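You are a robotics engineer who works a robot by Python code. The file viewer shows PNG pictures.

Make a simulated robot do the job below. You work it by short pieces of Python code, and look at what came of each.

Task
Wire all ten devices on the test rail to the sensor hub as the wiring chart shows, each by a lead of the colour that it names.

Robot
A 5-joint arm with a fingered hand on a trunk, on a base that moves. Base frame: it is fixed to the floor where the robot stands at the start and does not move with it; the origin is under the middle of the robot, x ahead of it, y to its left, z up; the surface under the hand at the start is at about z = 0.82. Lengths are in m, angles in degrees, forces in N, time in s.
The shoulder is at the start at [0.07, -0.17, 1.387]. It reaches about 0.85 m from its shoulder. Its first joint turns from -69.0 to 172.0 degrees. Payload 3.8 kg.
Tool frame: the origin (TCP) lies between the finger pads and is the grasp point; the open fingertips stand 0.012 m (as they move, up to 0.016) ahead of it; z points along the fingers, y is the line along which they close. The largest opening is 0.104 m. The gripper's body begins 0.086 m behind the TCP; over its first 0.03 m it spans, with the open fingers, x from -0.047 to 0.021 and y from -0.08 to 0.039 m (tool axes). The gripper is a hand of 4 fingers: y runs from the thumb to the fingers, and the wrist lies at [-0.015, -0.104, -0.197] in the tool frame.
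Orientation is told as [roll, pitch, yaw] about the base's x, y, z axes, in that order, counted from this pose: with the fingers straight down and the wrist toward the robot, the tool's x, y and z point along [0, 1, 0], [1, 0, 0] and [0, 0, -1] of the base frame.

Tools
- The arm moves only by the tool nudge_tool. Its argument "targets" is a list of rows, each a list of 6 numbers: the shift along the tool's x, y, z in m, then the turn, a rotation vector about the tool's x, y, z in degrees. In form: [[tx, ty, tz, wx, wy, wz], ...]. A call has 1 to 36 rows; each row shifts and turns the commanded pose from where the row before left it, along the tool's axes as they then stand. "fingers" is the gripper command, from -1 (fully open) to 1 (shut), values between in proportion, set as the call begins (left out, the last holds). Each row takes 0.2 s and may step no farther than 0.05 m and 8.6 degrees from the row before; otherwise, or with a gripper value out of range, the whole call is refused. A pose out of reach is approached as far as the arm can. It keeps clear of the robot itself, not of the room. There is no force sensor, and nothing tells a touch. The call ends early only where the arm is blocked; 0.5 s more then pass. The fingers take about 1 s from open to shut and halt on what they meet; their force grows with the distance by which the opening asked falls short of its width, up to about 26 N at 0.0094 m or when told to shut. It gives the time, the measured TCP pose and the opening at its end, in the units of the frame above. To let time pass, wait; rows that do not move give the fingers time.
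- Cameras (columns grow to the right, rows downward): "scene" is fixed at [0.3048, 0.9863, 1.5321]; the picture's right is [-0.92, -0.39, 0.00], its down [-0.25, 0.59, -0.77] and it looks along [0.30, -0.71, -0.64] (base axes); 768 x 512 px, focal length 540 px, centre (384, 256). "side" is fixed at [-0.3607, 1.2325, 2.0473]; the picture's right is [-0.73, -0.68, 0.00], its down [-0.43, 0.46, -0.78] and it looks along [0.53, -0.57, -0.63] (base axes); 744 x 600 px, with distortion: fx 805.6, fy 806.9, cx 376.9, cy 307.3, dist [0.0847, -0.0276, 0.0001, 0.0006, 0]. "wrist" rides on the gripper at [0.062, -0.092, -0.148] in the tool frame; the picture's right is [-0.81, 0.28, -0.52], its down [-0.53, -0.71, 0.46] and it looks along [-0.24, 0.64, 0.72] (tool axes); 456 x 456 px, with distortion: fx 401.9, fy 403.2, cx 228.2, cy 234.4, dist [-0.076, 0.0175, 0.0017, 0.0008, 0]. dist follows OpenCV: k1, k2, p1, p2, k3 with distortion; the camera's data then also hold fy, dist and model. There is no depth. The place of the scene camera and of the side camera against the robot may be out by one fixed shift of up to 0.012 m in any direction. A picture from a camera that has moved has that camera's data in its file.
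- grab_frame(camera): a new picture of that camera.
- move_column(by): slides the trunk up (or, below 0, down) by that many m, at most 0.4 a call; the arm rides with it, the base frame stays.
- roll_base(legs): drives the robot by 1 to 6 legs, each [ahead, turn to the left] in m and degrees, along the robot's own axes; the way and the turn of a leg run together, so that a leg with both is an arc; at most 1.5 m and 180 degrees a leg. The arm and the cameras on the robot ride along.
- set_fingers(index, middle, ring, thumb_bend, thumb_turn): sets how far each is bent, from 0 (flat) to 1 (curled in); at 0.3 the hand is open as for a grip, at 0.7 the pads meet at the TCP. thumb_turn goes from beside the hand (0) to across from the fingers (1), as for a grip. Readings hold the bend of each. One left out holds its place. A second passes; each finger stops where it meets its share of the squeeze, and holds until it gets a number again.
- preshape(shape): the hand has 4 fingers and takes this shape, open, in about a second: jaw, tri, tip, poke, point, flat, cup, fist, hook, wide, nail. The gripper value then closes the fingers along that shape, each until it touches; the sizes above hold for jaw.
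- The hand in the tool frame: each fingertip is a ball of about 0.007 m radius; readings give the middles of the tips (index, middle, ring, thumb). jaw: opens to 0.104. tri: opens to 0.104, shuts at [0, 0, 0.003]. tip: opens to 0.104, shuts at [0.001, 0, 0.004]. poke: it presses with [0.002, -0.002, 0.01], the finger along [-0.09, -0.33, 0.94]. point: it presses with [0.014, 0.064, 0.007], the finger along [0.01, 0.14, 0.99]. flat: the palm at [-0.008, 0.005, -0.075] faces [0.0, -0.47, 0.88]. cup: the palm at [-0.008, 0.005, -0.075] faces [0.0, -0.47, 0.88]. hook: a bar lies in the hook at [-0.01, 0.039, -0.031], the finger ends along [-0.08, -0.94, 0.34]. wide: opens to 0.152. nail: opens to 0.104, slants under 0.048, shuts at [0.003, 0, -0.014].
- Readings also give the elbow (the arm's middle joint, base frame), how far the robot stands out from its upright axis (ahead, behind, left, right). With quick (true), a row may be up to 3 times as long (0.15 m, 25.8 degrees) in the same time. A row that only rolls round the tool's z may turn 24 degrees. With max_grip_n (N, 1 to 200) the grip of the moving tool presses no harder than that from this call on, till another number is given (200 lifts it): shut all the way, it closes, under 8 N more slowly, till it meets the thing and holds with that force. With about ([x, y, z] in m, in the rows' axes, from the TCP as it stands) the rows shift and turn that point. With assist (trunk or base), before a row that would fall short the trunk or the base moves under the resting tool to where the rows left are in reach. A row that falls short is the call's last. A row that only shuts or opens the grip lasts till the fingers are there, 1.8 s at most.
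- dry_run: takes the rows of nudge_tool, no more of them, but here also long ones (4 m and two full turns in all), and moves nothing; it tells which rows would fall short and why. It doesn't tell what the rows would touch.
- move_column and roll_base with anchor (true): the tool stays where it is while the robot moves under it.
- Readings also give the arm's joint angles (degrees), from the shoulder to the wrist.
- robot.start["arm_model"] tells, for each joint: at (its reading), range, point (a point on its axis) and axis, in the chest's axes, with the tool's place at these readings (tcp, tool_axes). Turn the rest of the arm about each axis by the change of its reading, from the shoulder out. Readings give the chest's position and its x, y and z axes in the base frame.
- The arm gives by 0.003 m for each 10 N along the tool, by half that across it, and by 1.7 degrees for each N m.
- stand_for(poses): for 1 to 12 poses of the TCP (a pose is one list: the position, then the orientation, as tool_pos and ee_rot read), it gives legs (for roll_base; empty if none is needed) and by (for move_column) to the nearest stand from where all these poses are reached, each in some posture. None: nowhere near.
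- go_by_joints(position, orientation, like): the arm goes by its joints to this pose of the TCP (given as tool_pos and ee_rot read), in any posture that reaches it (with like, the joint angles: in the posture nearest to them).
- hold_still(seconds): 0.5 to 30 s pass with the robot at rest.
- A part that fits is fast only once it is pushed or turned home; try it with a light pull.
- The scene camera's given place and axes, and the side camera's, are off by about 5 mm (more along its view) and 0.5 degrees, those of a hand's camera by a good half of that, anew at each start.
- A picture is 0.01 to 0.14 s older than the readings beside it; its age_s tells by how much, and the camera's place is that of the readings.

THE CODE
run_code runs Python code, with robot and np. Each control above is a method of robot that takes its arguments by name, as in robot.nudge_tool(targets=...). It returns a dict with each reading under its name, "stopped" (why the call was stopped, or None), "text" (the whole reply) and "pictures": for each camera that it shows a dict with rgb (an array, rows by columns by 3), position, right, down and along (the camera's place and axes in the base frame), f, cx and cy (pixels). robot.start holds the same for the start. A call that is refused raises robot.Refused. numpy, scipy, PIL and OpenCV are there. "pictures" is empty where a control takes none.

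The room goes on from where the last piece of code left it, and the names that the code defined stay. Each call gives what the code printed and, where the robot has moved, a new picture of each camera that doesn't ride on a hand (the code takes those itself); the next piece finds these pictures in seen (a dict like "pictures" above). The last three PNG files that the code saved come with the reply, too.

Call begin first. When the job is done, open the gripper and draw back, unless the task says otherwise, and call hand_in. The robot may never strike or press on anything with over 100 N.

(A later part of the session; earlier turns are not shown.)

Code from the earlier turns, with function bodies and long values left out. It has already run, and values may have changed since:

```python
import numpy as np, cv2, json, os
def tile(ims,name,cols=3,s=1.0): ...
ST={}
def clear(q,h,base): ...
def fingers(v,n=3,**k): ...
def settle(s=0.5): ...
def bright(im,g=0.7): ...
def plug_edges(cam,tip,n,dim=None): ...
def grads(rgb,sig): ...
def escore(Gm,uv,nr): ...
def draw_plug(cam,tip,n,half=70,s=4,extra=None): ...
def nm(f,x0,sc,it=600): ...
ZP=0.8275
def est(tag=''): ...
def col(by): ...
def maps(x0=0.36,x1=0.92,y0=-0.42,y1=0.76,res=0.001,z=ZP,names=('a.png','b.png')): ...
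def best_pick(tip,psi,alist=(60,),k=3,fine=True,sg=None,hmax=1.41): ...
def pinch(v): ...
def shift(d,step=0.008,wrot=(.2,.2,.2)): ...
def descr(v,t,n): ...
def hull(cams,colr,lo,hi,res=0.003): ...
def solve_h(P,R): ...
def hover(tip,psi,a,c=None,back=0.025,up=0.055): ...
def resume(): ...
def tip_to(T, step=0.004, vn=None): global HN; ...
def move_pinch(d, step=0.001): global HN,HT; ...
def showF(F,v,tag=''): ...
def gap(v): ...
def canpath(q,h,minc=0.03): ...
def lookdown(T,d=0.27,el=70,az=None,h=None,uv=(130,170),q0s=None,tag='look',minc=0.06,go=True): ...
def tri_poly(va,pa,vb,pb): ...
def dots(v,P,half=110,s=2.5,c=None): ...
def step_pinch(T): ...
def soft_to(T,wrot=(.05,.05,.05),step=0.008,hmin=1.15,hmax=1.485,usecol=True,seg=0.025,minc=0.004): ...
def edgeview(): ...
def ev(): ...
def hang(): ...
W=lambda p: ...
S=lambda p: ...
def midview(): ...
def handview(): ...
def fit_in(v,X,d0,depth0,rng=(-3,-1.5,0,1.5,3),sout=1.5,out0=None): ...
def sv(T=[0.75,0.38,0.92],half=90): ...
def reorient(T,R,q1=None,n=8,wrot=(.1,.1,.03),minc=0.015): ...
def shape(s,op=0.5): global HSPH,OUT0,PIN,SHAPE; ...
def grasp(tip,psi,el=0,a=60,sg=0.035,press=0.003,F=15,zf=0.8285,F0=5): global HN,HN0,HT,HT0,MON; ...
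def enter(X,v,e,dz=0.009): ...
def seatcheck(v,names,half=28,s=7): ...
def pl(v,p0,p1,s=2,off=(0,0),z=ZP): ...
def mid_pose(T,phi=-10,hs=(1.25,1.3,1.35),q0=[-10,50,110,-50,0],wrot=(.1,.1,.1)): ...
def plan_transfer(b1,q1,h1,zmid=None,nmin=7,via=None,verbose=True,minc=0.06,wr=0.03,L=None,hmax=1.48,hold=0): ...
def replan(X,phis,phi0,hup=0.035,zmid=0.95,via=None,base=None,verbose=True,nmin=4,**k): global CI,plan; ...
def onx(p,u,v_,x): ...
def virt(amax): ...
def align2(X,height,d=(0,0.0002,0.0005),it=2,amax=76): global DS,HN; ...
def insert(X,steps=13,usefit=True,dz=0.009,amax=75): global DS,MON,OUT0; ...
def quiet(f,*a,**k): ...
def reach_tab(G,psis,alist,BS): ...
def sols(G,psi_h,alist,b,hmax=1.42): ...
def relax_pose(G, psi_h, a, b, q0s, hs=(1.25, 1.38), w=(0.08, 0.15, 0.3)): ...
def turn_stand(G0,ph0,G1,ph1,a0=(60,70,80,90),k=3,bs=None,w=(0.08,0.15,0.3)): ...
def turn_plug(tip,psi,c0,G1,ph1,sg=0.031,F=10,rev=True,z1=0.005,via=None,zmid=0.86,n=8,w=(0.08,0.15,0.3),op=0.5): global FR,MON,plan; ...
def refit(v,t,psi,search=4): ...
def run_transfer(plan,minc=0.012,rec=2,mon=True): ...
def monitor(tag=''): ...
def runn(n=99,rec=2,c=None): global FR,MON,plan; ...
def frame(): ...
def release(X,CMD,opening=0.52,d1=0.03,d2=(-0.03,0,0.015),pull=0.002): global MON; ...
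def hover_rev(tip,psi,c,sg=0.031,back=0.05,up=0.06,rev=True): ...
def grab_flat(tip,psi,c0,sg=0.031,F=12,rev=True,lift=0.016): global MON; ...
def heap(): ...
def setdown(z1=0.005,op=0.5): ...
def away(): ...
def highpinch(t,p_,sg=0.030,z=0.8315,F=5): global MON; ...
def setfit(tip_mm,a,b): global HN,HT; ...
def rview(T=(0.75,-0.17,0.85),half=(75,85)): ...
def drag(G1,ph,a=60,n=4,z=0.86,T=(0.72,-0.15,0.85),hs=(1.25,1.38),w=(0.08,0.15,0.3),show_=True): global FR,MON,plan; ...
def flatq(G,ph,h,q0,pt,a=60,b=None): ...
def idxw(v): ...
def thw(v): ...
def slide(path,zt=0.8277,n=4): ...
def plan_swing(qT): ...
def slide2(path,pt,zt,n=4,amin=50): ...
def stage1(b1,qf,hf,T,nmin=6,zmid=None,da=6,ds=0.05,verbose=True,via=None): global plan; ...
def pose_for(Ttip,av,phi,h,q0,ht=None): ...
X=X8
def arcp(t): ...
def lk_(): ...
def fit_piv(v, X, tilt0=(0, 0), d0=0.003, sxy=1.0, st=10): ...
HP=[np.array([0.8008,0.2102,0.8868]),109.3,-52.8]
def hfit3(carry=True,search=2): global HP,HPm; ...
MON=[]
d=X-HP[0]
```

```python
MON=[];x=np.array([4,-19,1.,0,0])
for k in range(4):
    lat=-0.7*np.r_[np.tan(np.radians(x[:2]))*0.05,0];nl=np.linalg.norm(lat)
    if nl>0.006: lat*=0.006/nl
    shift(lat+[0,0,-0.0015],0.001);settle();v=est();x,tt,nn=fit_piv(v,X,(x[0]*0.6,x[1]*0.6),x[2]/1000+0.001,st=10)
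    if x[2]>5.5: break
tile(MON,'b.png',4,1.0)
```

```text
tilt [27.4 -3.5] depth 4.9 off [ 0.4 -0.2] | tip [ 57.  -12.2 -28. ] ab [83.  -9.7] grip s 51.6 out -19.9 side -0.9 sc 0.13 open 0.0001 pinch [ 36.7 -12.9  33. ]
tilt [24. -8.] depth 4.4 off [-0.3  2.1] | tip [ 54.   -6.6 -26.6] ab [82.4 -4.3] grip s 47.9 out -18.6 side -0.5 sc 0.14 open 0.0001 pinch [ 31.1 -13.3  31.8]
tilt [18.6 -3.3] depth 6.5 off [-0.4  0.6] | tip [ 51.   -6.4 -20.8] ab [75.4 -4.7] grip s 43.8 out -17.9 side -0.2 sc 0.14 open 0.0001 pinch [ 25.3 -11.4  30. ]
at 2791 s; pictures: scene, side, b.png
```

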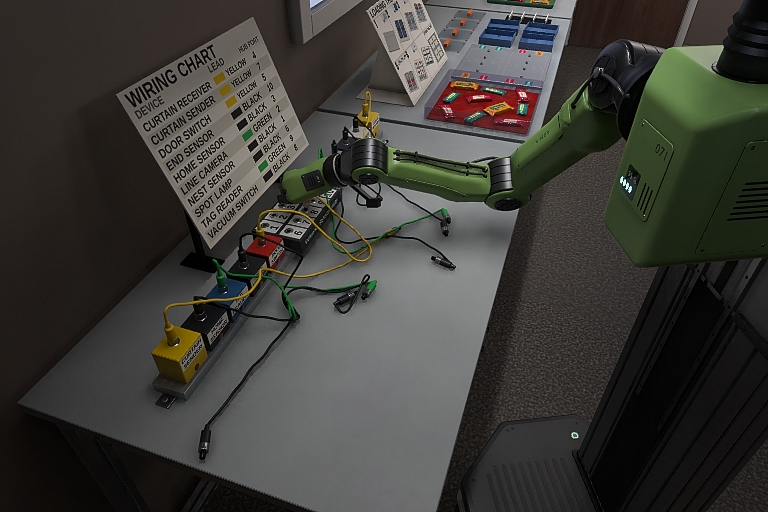

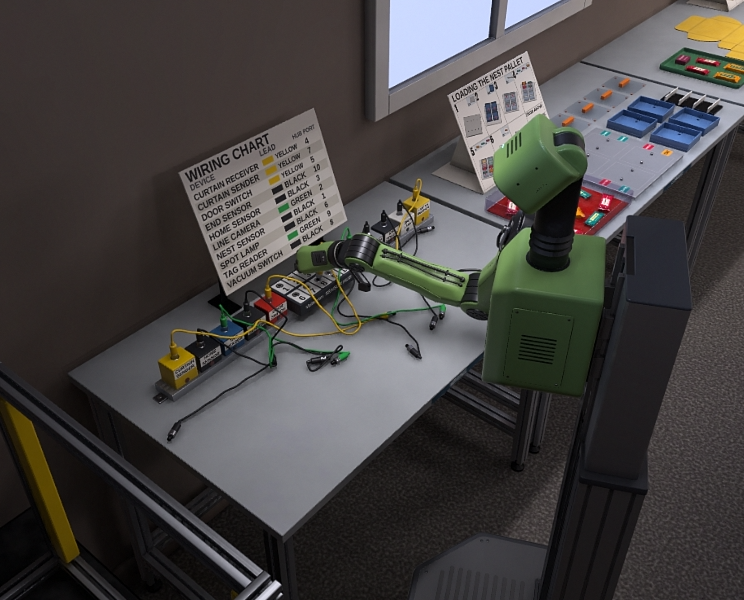

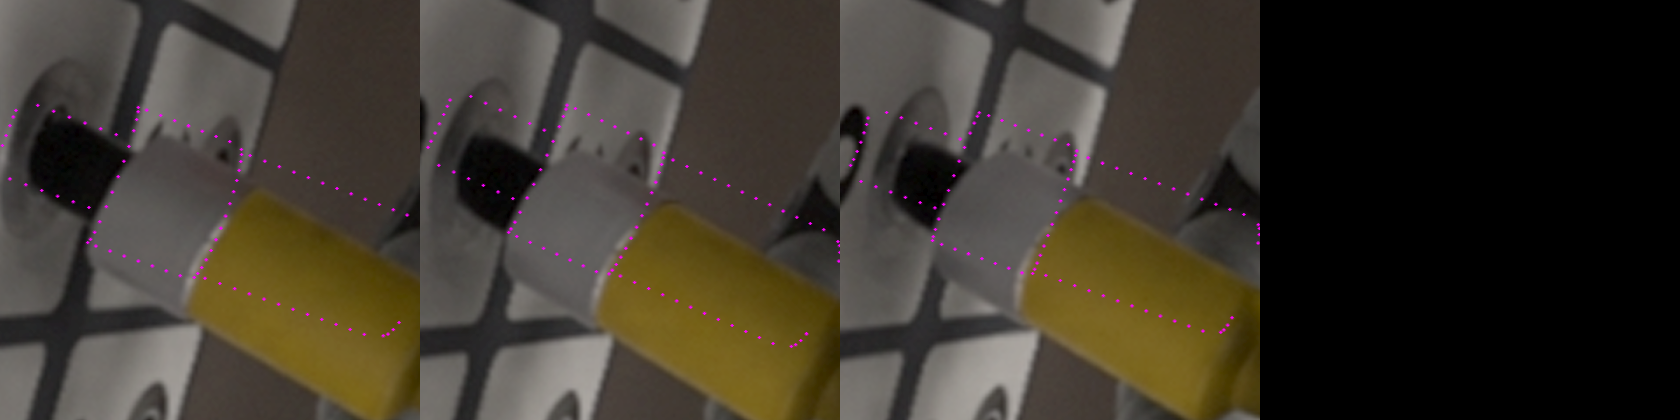

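```python
def fit_piv(v,X,tilt0=(0,0),d0=0.003,sxy=1.0,st=10,held=False,fx=()):
    g1=grads(v['rgb'],0.8);g2=grads(v['rgb'],1.6);fg=[(c,grads(c['rgb'],0.7)) for c in fx]
    def un(x):
        n=-np.array([np.tan(np.radians(x[0])),np.tan(np.radians(x[1])),1.]);n/=np.linalg.norm(n);return X+[x[3]/1000,x[4]/1000,0]+n*x[2]/1000,n
    m=pinch(v);yt=v['Rm'][:,1]
    def f(x,g):
        t,n=un(x);e=plug_edges(v,t,n);k=(e[2]!=0)&(e[2]!=3);d=t-m;G_=d-(d@n)*n
        c=-escore(g,e[0][k],e[1][k])+((x[3]**2+x[4]**2)/sxy**2+((x[0]-tilt0[0])/st)**2+((x[1]-tilt0[1])/st)**2+held*(G_@yt*1000/1.0)**2)/900
        for cam,gg in fg: c-=0.3*escore(gg,*plug_edges(cam,t,n)[:2])
        return c
    S_=sorted([(f(x,g2),x) for x in [np.array([tilt0[0]+a,tilt0[1]+b,d0*1000+c,0,0.]) for a in range(-12,13,4) for b in (-8,-4,0,4,8) for c in (-3,-1.5,0,1.5,3)]],key=lambda s:s[0])
    best=min((nm(lambda x:f(x,g1),nm(lambda x:f(x,g2),x,[3,3,1,.5,.5],120).x,[2,2,.5,.5,.5],250) for _,x in S_[:3]),key=lambda s:s.fun)
    t,n=un(best.x);tt,nn=v['Rm'].T@(t-v['Pm']),v['Rm'].T@n
    print('tilt',np.round(best.x[:2],1),'depth %.1f'%best.x[2],'off',np.round(best.x[3:],1),'|',descr(v,tt,nn),'sc %.2f'%-best.fun,'open',ST['r']['opening'],'pinch',np.round((m-X)*1000,1));MON.append(draw_plug(v,t,n,80,2.6));return best.x,tt,nn
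MON=[];x,tt,nn=fit_piv(v,X,(0,-10),0.004)
for k in range(3):
    lat=-0.7*np.r_[np.tan(np.radians(x[:2]))*0.05,0];nl=np.linalg.norm(lat)
    if nl>0.005: lat*=0.005/nl
    shift(lat+[0,0,-0.001],0.001);settle();v=est();x,tt,nn=fit_piv(v,X,(x[0]*0.6,x[1]*0.6),x[2]/1000+0.001,st=10)
    if x[2]>5.7: break
tile(MON,'b.png',4,1.0)
```

```text
tilt [-10.  -12.5] depth 1.4 off [-0.8 -0.6] | tip [ 45.7  -6.6 -21.4] ab [57.4 19.3] grip s 28.1 out -28.1 side -13.3 sc 0.20 open 0.0001 pinch [ 25.3 -11.4  30. ]
tilt [-9.2 -7.4] depth 1.2 off [-0.3 -0.2] | tip [ 44.6 -11.4 -20.4] ab [54.8 14.6] grip s 26.3 out -28.1 side -15.5 sc 0.21 open 0.0001 pinch [27.5 -6.5 29.3]
tilt [-2.3 -5.2] depth 1.1 off [-0.4 -0.4] | tip [ 45.3 -16.1 -22.9] ab [59.2  9. ] grip s 28.4 out -28.2 side -17.9 sc 0.21 open 0.0001 pinch [32.  -4.3 28.4]
tilt [ 2.6 -2.2] depth 0.9 off [-1.   0.1] | tip [ 44.8 -20.4 -23.3] ab [61.3  3.7] grip s 30.1 out -27.2 side -19.7 sc 0.20 open 0.0001 pinch [33.9 -0.4 27.6]
at 2797 s; pictures: scene, side, b.png
```

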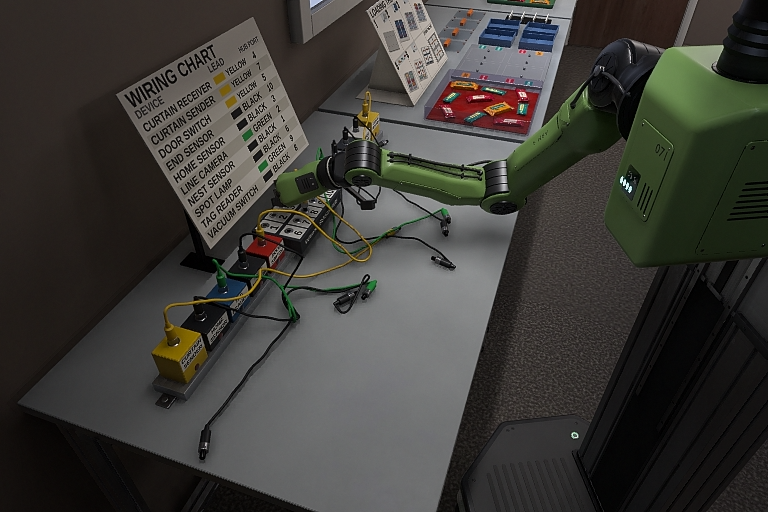

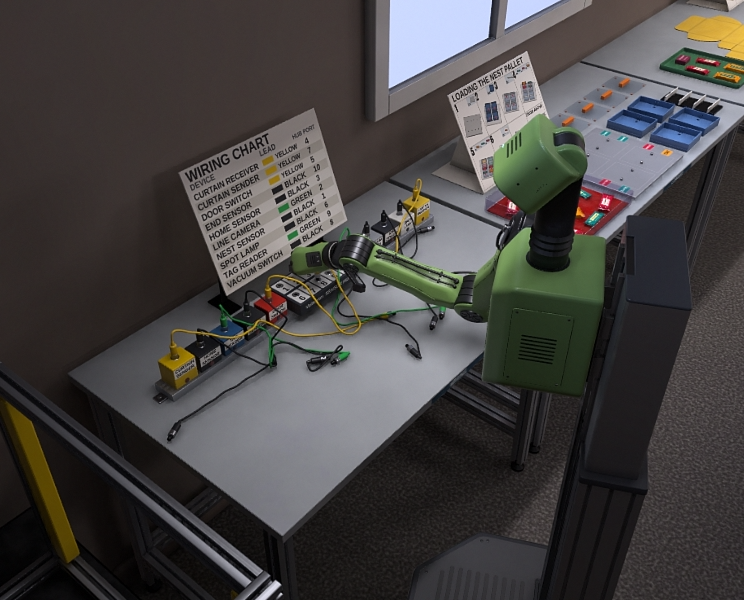

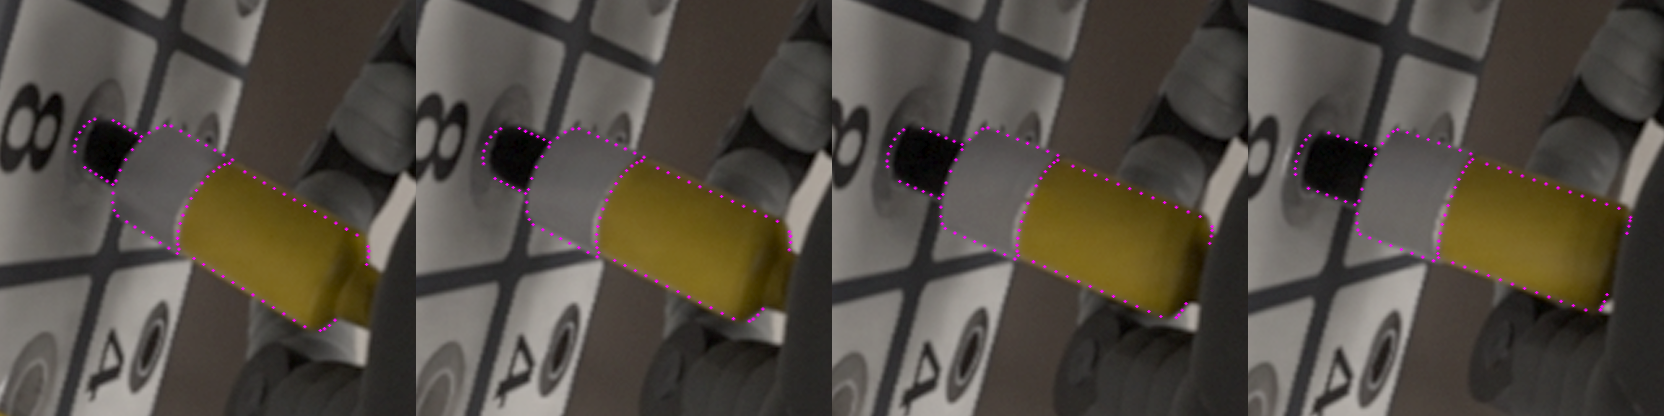

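```python
MON=[]
for k in range(3):
    lat=-0.5*np.r_[np.tan(np.radians(x[:2]))*0.05,0];nl=np.linalg.norm(lat)
    if nl>0.003: lat*=0.003/nl
    shift(lat+[0,0,-0.0025],0.001);settle();v=est();x,tt,nn=fit_piv(v,X,(x[0]*0.6,x[1]*0.6),x[2]/1000+0.001,st=10)
    if x[2]>5.5: break
MON.append(cv2.resize(bright(v['rgb'],0.6),(416,416)));tile(MON,'b.png',4,1.0)
```

```text
tilt [ 7.2 -2.5] depth 2.8 off [-0.8  0. ] | tip [ 43.4 -20.2 -23.1] ab [65.3  1.2] grip s 31.5 out -24.2 side -18.2 sc 0.19 open 0.0001 pinch [32.8 -0.  24.7]
tilt [14.9  1.5] depth 4.1 off [ 0.1 -0.8] | tip [ 41.2 -19.6 -20. ] ab [69.2 -6.3] grip s 34.2 out -18.3 side -13.2 sc 0.18 open 0.0001 pinch [29.7  0.5 23.2]
tilt [-0.5 -0.7] depth 3.0 off [-1.  -0.4] | tip [ 37.1 -17.2 -21.2] ab [57.5  4.2] grip s 22.9 out -23.3 side -16.3 sc 0.17 open 0.0001 pinch [27.2 -0.4 20.2]
at 2802 s; pictures: scene, side, b.png
```

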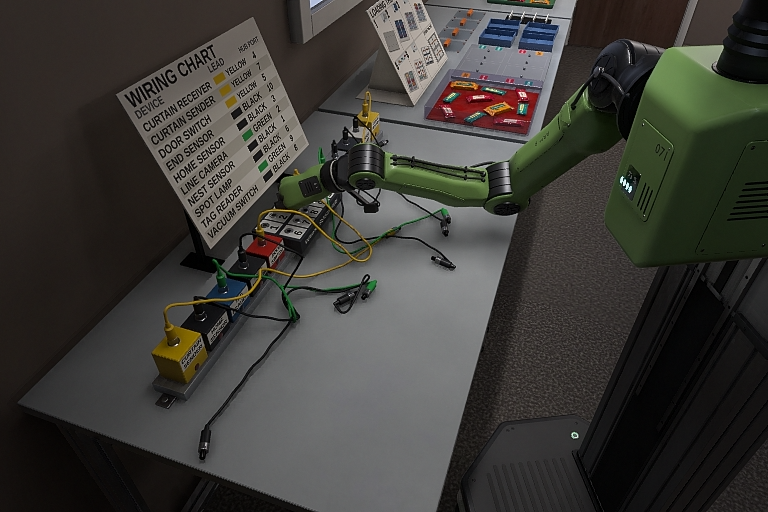

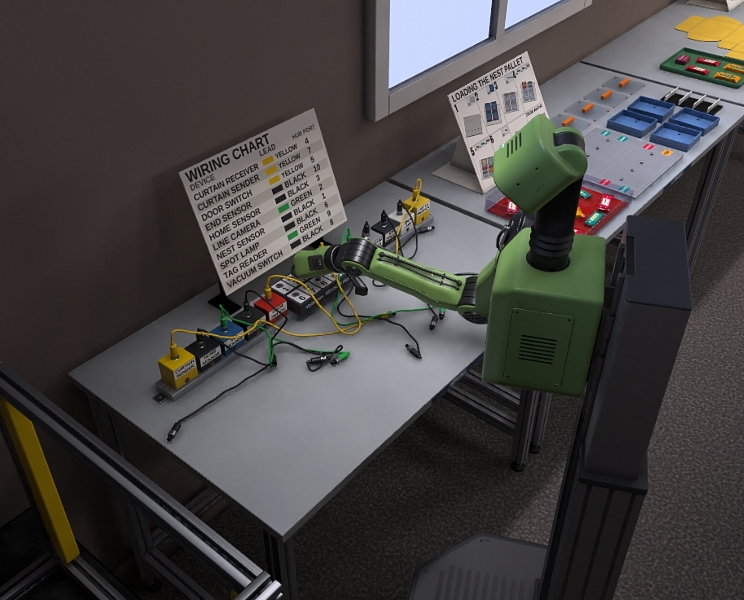

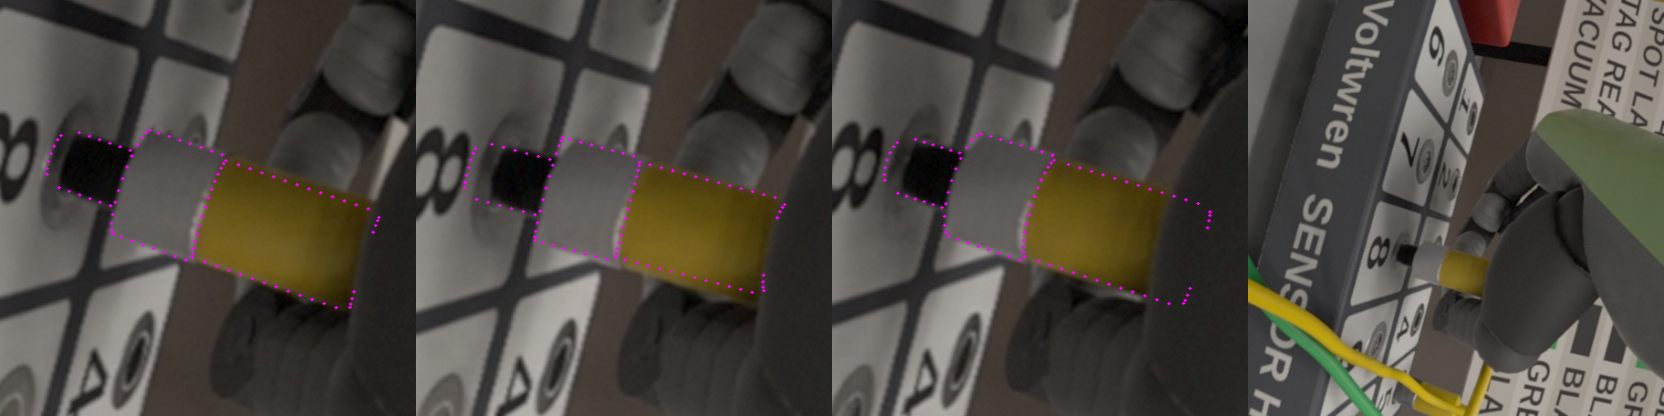

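```python
MON=[]
for k in range(3):
    shift([-0.0062,-0.0013,0.0005],0.001);settle();v=est();x,tt,nn=fit_piv(v,X,(x[0]*0.6,x[1]*0.6),0.003,st=12)
    if np.hypot(*x[:2])>22: break
MON.append(cv2.resize(bright(v['rgb'],0.6),(416,416)));tile(MON,'b.png',4,1.0)
```

```text
tilt [-5.1 -3.5] depth 4.4 off [-0.3 -0. ] | tip [ 35.2 -11.8 -16.6] ab [55.3  9.1] grip s 22.5 out -19.4 side -12.7 sc 0.17 open 0.0001 pinch [21.3 -1.4 20. ]
tilt [-19.   -6.1] depth 2.4 off [-0.3  0.2] | tip [ 31.1  -6.2 -13.2] ab [44.7 18.7] grip s 17.5 out -18.2 side -9.2 sc 0.17 open 0.0001 pinch [14.3 -2.9 20.8]
tilt [-31.   -9.4] depth 0.3 off [-0.2  0.1] | tip [ 27.1  -1.6 -10.6] ab [34.9 26.8] grip s 14.9 out -16.5 side -5.7 sc 0.18 open 0.0001 pinch [ 7.5 -4.7 21.1]
at 2809 s; pictures: scene, side, b.png
```

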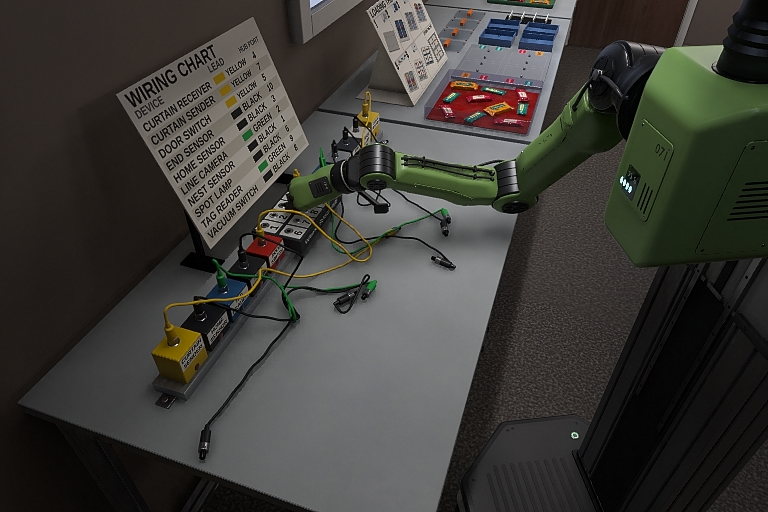

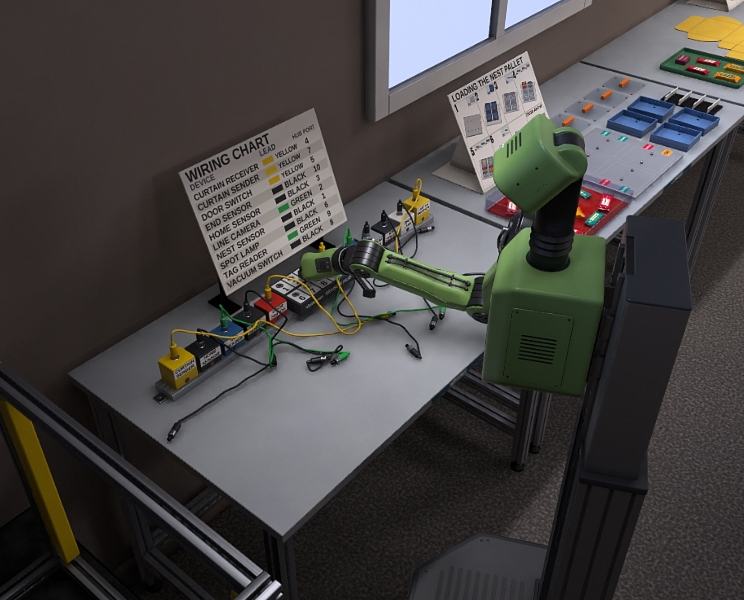

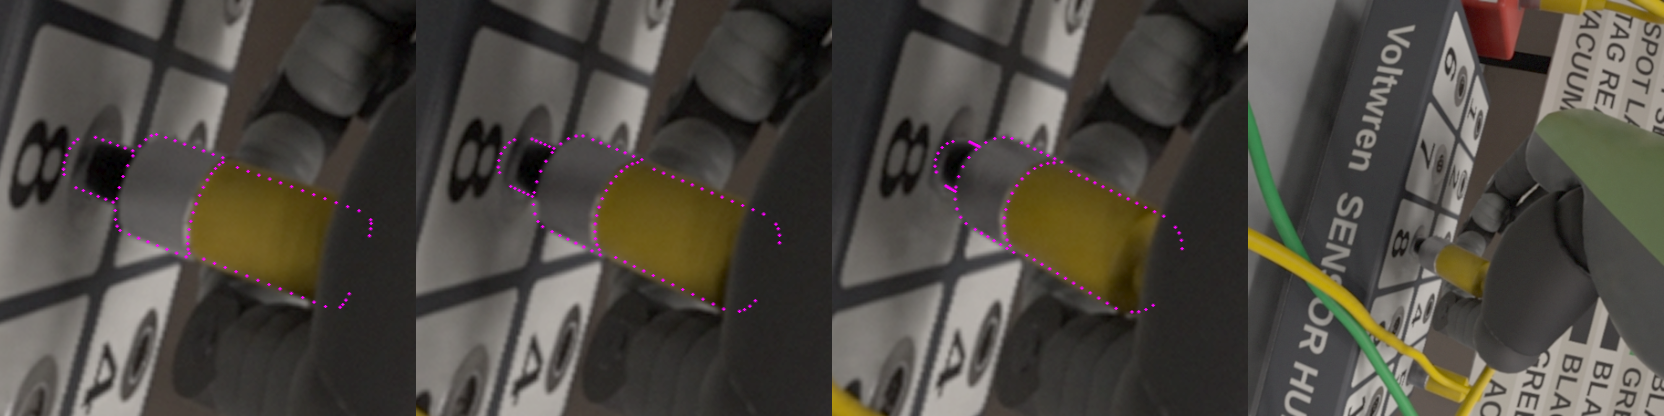

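```python
MON=[]
shift([0.009,0.002,0],0.001);shift([0.007,0.0015,0],0.001);settle();v=est();x,tt,nn=fit_piv(v,X,(-2,-2),0.003,st=12)
for d in ([0.003,0.002,-0.001],[-0.002,0.002,0],[-0.003,-0.003,0],[0.002,-0.002,0],[0.002,0.002,0]): shift(d,0.001)
settle();v=est();x,tt,nn=fit_piv(v,X,(0,0),0.004,st=12)
tile(MON,'b.png',4,1.0)
```

```text
tilt [-8.5 -2.3] depth 2.2 off [-0.2 -0.6] | tip [ 35.8 -14.5 -19.5] ab [51.9 10. ] grip s 19.3 out -23.4 side -15.3 sc 0.18 open 0.0001 pinch [25.  -1.5 21.1]
tilt [-7.  -0.6] depth 2.2 off [-0.5 -0.5] | tip [ 35.7 -16.3 -20.1] ab [52.1  7.7] grip s 19.2 out -23.8 side -16.2 sc 0.17 open 0.0001 pinch [26.1 -0.3 20.4]
at 2819 s; pictures: scene, side, b.png
```

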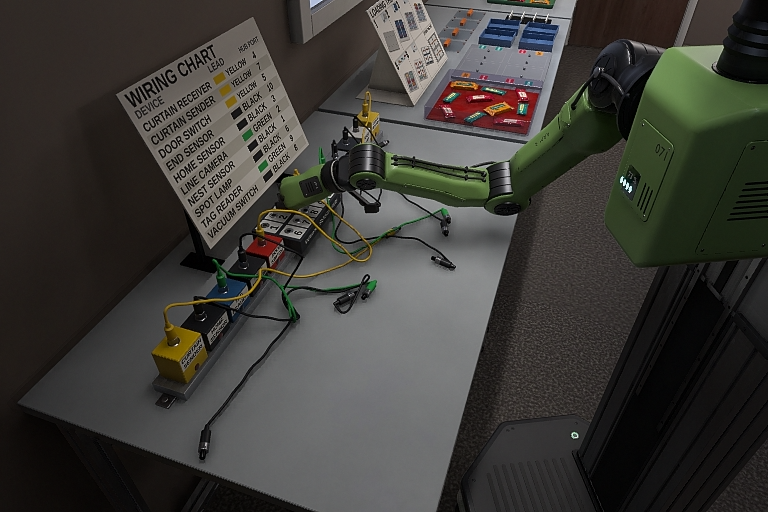

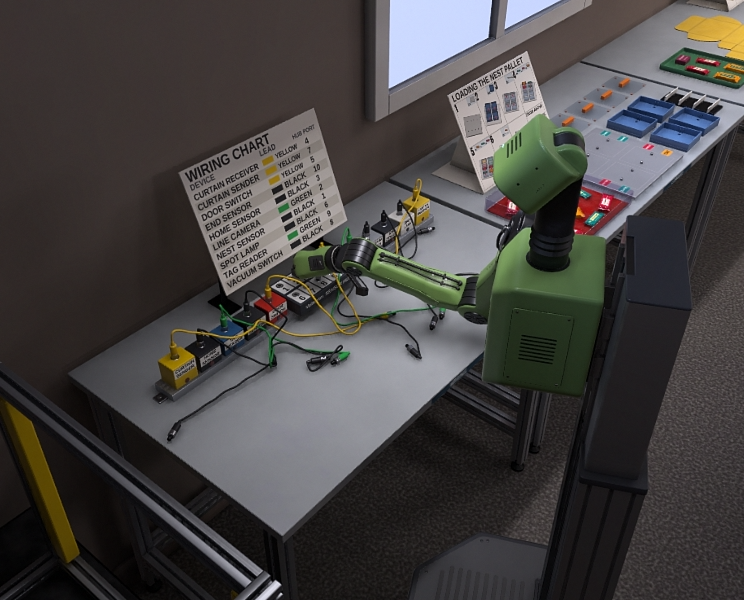

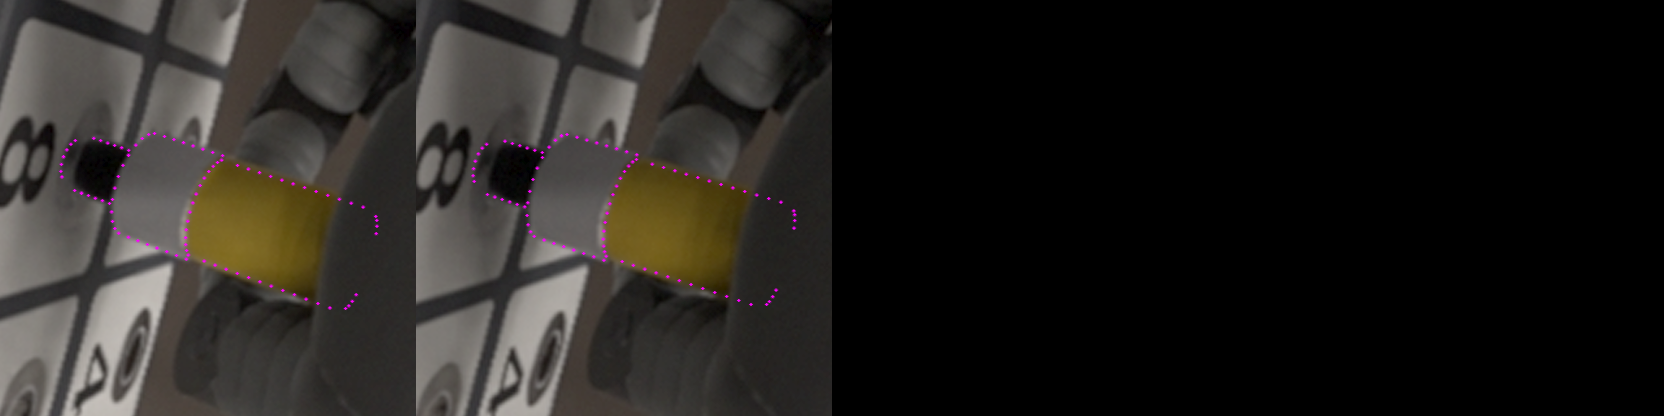

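```python
col(0.03);col(0.05);settle();v=est()
maps(0.42,0.95,-0.40,0.30)
```

```text
at 2822 s; pictures: scene, side, a.png, b.png
```

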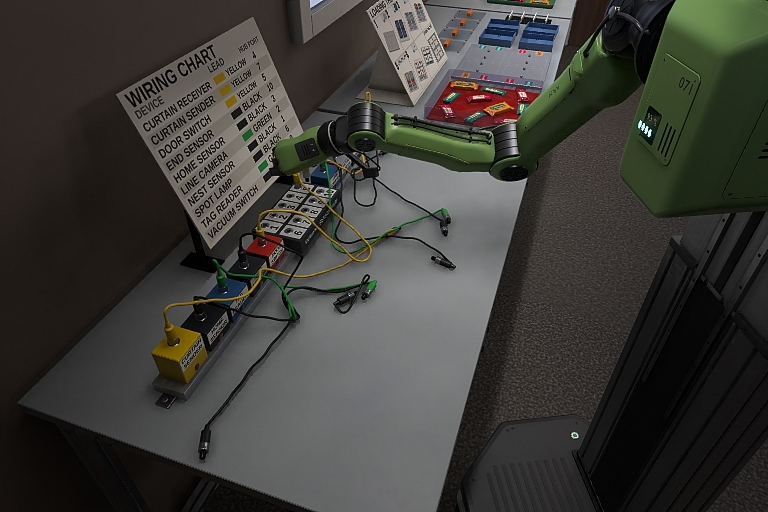

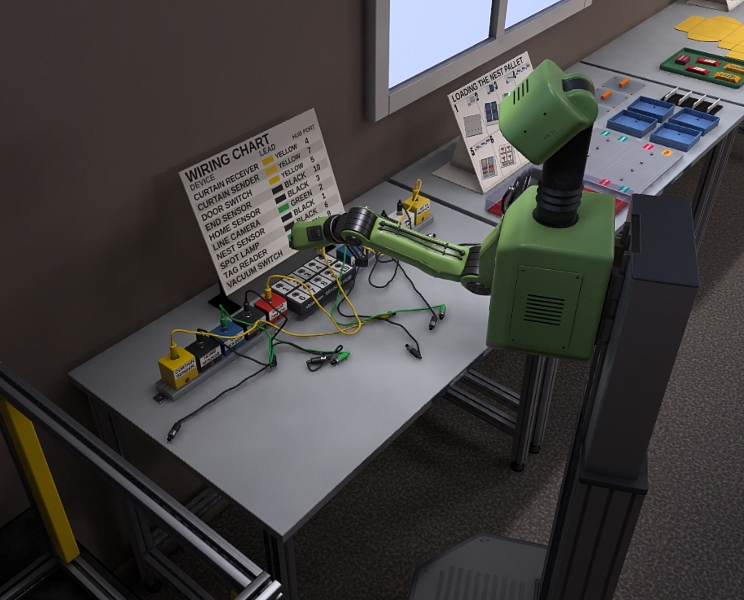

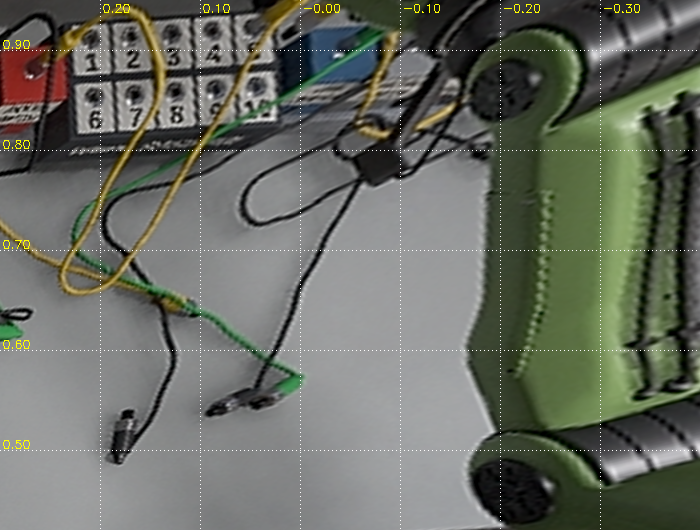

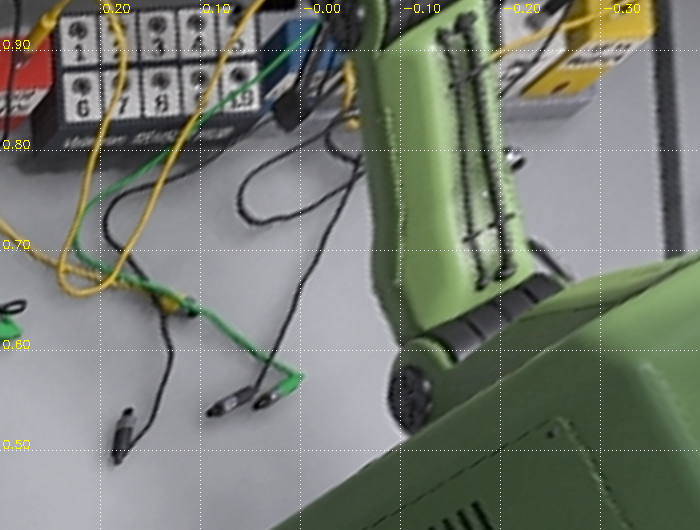

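```python
for G,ph,a_ in (([0.60,-0.08],143,80),([0.60,-0.08],130,70),([0.64,-0.12],143,80),([0.64,-0.12],120,70),([0.62,-0.1],160,80)):
    en=relax_pose(np.r_[G,0.8285],ph,a_,ST['base'],[ST['q'],np.array([-20,50,80,-30,-30.])]);print(G,ph,a_,np.round(en['q']),round(en['h'],3),np.round(en['er']),round(en['ep'],4),round(clear(en['q'],en['h']+0.02,ST['base']),3))
for ph in (110,130,150): cs_=best_pick([0.58,-0.07,ZP],ph,k=2)
v=est();tile([cv2.resize(bright(v['rgb'],0.6),(600,600))]+rview((0.8,0.0,0.9)),'b.png',3,0.85)
```

```text
[0.6, -0.08] 143 80 [-59.  83.  74.  37.  68.] 1.287 [-1.  1. -0.] 0.0 0.021
[0.6, -0.08] 130 70 [-57.  80.  71.  41.  82.] 1.28 [-1.  1. -0.] 0.0 0.021
[0.64, -0.12] 143 80 [-58.  87.  63.  48.  72.] 1.248 [-1.  1. -0.] 0.0 0.021
[0.64, -0.12] 120 70 [-53.  79.  62.  43.  90.] 1.262 [-2.  1. -0.] 0.0 0.021
[0.62, -0.1] 160 80 [ 20.  31.  28. -70. -51.] 1.43 [71. 10.  0.] 0.0001 -0.011
{'tot': np.float64(0.853), 'score': np.float64(0.993), 'base': array([-0.053,  0.152, 39.829]), 'h': np.float64(1.213), 'q': array([-45.895,  81.83 ,  59.545,  40.416, 115.957]), 'sl': np.float64(-21.421), 'a': np.int64(60)}
{'tot': np.float64(0.851), 'score': np.float64(0.987), 'base': array([-0.04,  0.15, 40.  ]), 'h': np.float64(1.229), 'q': array([-46.263,  79.769,  61.023,  38.876, 113.982]), 'sl': np.float64(-16.3), 'a': np.int64(60)}
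{'tot': np.float64(0.69), 'score': np.float64(1.0), 'base': array([ 0.04,  0.  , 70.  ]), 'h': np.float64(1.376), 'q': array([-45.947,  50.394,  44.96 ,  48.379,  91.703]), 'sl': np.float64(-5.211), 'a': np.int64(60)}
{'tot': np.float64(0.683), 'score': np.float64(0.983), 'base': array([ 0.,  0., 70.]), 'h': np.float64(1.344), 'q': array([-45.609,  55.159,  41.155,  51.98 ,  96.476]), 'sl': np.float64(-6.343), 'a': np.int64(60)}
{'tot': np.float64(0.538), 'score': np.float64(0.98), 'base': array([ 0.08, -0.15, 90.  ]), 'h': np.float64(1.399), 'q': array([-46.391,  45.033,  43.151,  50.485,  86.333]), 'sl': np.float64(-4.715), 'a': np.int64(60)}
{'tot': np.float64(0.53), 'score': np.float64(1.0), 'base': array([ 0.04, -0.2 , 90.  ]), 'h': np.float64(1.368), 'q': array([-45.83 ,  51.964,  45.371,  47.895,  93.277]), 'sl': np.float64(-5.381), 'a': np.int64(60)}
at 2822 s; pictures: b.png
```

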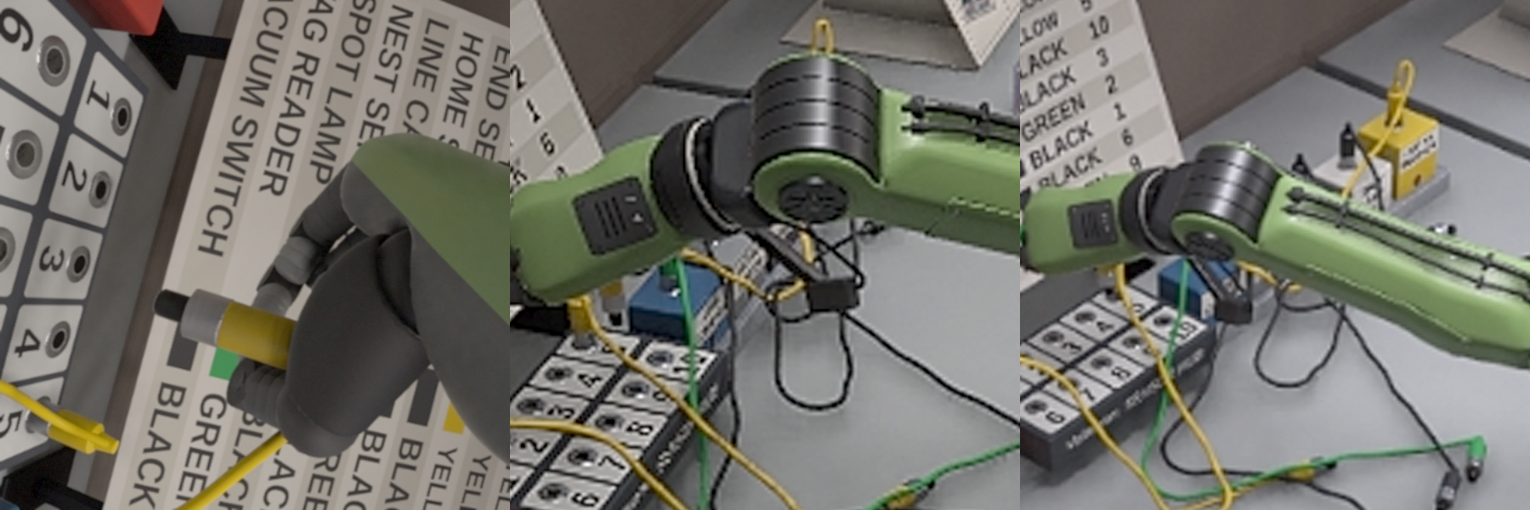

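```python
setfit([35.7,-16.3,-20.1],52,7.7)
en=relax_pose(np.r_[0.60,-0.065,0.8285],125,75,ST['base'],[np.array([-55,80,70,40,85.])]);print(np.round(en['q']),en['h'])
plan=plan_transfer(ST['base'],en['q'],en['h']+0.075,zmid=0.97,nmin=10,via=[0.68,0.10,0.97],minc=0.05)
```

```text
[-56.  78.  78.  28.  82.] 1.3012271852588817
[0 0] [  4.  32.  98. -45. -28.] h1.35 P [0.83 0.16 0.97] swing [0.86 0.18 0.97] n [ 0.1  0.1 -1. ] y [0.6 0.8 0. ] c 0.059 0.074
[0 0] [ -5.  35.  99. -37. -15.] h1.39 P [0.79 0.14 0.97] swing [0.83 0.16 0.97] n [ 0.1  0.3 -1. ] y [0.6 0.8 0.1] c 0.080 0.085
[0 0] [-13.  39.  99. -28.  -3.] h1.42 P [0.76 0.12 0.97] swing [0.79 0.14 0.97] n [ 0.1  0.4 -0.9] y [0.6 0.8 0.2] c 0.085 0.097
[0 0] [-20.  44.  98. -20.   9.] h1.44 P [0.73 0.1  0.97] swing [0.76 0.12 0.97] n [ 0.   0.5 -0.9] y [0.6 0.8 0.3] c 0.097 0.114
[0 0] [-27.  49.  97. -12.  22.] h1.45 P [0.71 0.08 0.97] swing [0.73 0.1  0.97] n [-0.1  0.6 -0.8] y [0.6 0.7 0.3] c 0.115 0.127
[0 0] [-33.  55.  94.  -4.  34.] h1.46 P [0.68 0.05 0.97] swing [0.71 0.08 0.97] n [-0.2  0.7 -0.7] y [0.6 0.7 0.3] c 0.135 0.141
[0 0] [-39.  61.  91.   4.  46.] h1.46 P [0.66 0.03 0.97] swing [0.68 0.05 0.97] n [-0.2  0.7 -0.7] y [0.7 0.7 0.3] c 0.145 0.143
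[0 0] [-45.  67.  87.  12.  58.] h1.45 P [ 0.64 -0.    0.95] swing [0.66 0.03 0.97] n [-0.3  0.8 -0.6] y [0.7 0.7 0.2] c 0.143 0.143
[0 0] [-51.  72.  83.  20.  70.] h1.42 P [ 0.62 -0.03  0.92] swing [ 0.64 -0.    0.95] n [-0.4  0.8 -0.5] y [0.8 0.6 0.1] c 0.130 0.130
[0 0] [-56.  78.  78.  28.  82.] h1.38 P [ 0.6  -0.06  0.89] swing [ 0.62 -0.03  0.92] n [-0.4  0.8 -0.4] y [0.8 0.6 0. ] c 0.109 0.109
at 2822 s; pictures: none, as the robot has not moved
```

```python
FR=[];run_transfer(plan,rec=0,mon=False);settle();v=est();print(pinch(v));tile([cv2.resize(bright(v['rgb'],0.6),(600,600))]+rview((0.68,-0.05,0.87)),'b.png',3,0.85)
```

```text
[ 0.5965 -0.0662  0.9044]
at 2849 s; pictures: scene, side, b.png
```

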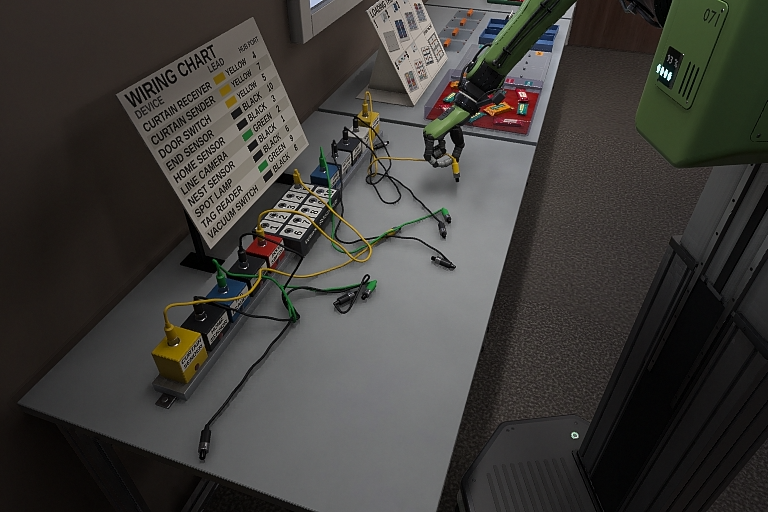

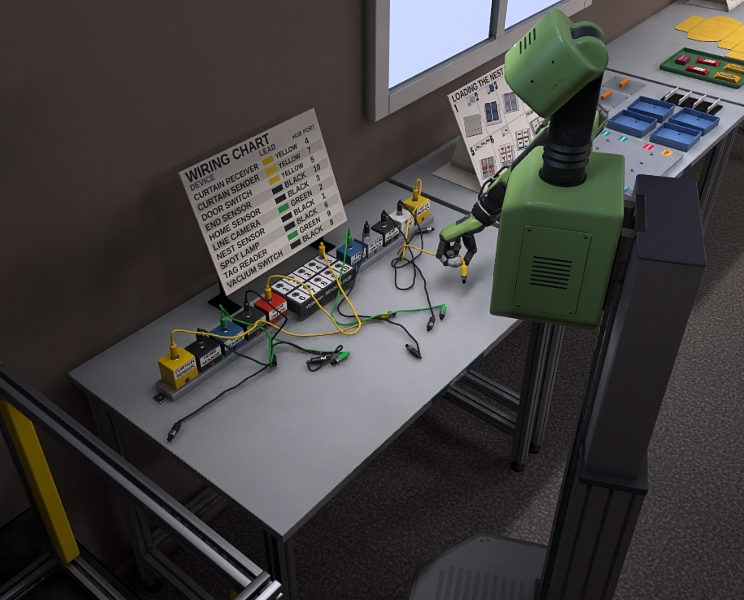

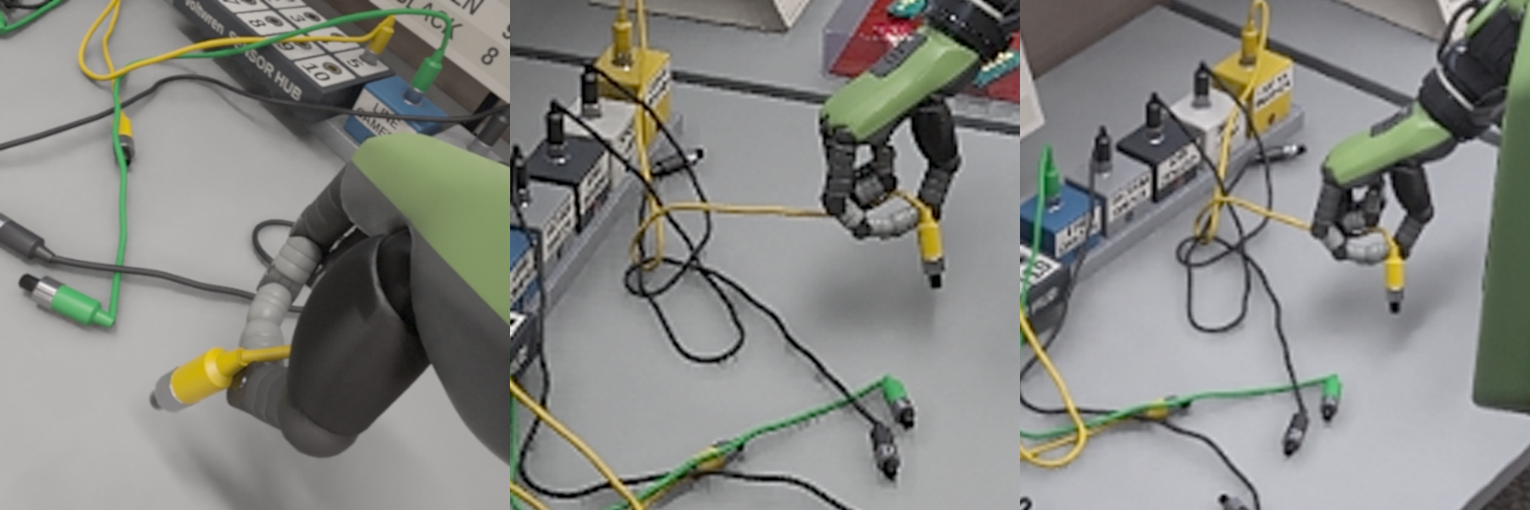

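```python
col(-0.036);shift([0.008,-0.014,-0.008],0.004);shift([0.010,-0.016,-0.012],0.004);shift([0.008,-0.012,-0.012],0.004);settle();v=est();print(pinch(v),np.round(ST['q']));tile([cv2.resize(bright(v['rgb'],0.6),(600,600))]+rview((0.66,-0.08,0.84)),'b.png',3,0.85)
```

```text
[ 0.6197 -0.1064  0.8359] [-47.  67.  72.  21.  71.]
at 2855 s; pictures: scene, side, b.png
```

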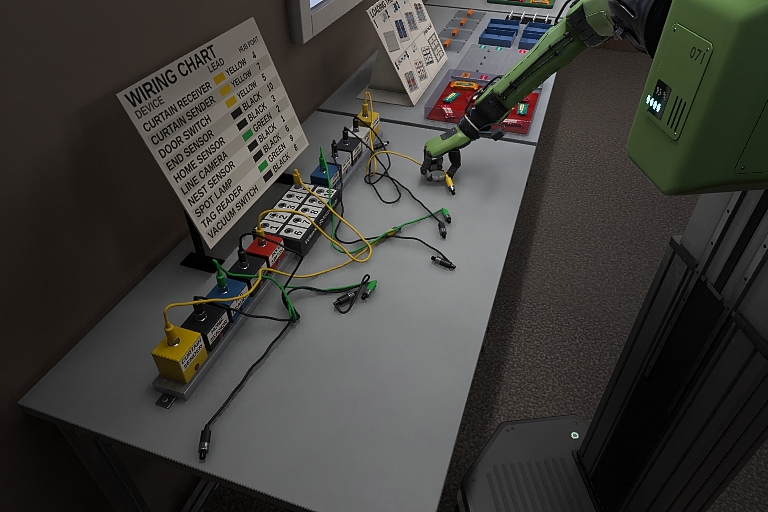

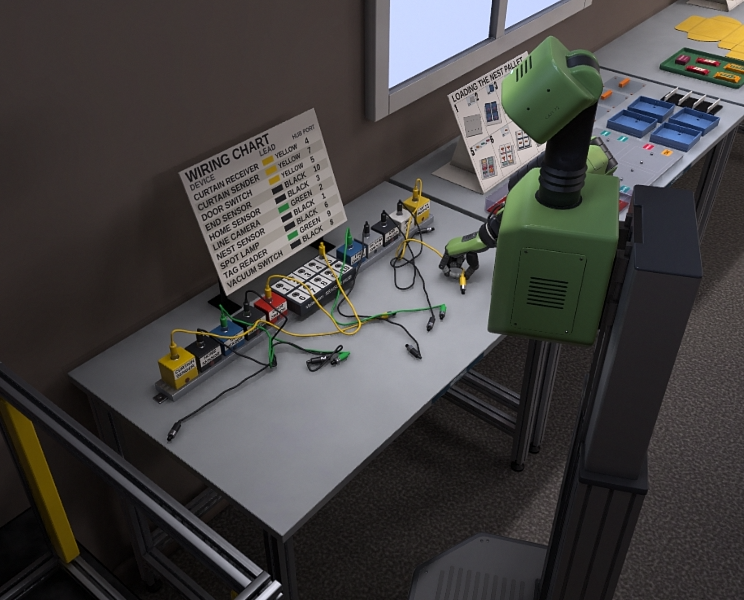

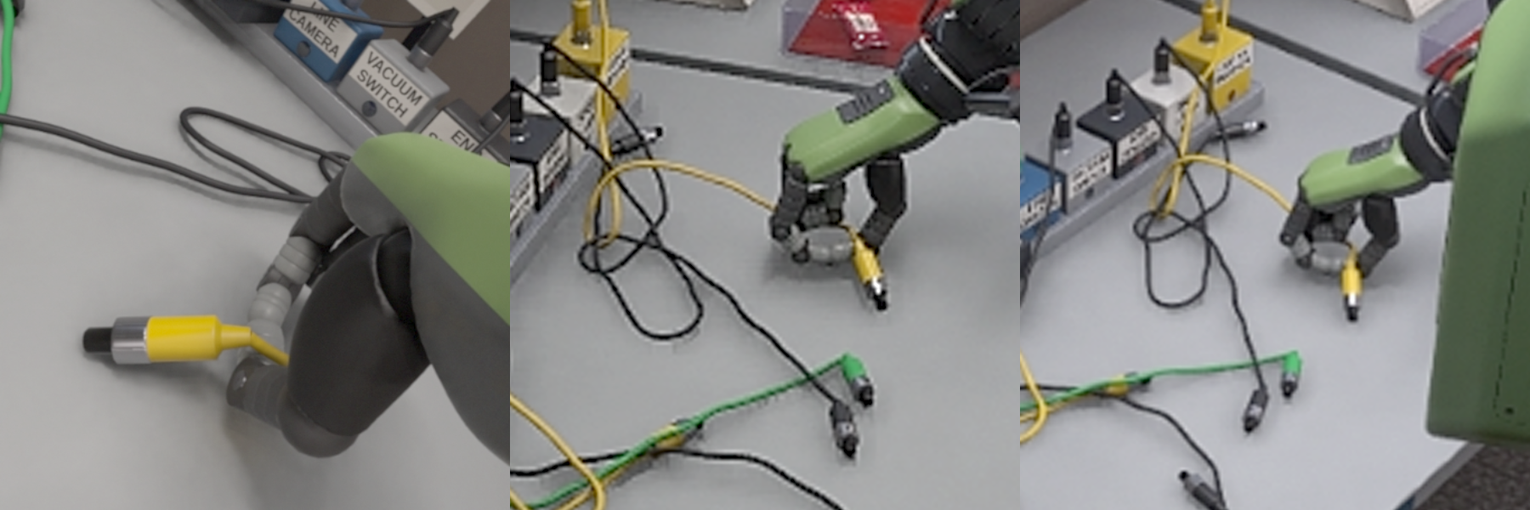

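```python
fingers(0.2,6);settle();col(0.02);fingers(0.5,3);col(0.05);settle();v=est();tile([cv2.resize(bright(v['rgb'],0.6),(600,600))]+rview((0.66,-0.08,0.84)),'b.png',3,0.85)
```

```text
at 2862 s; pictures: scene, side, b.png
```

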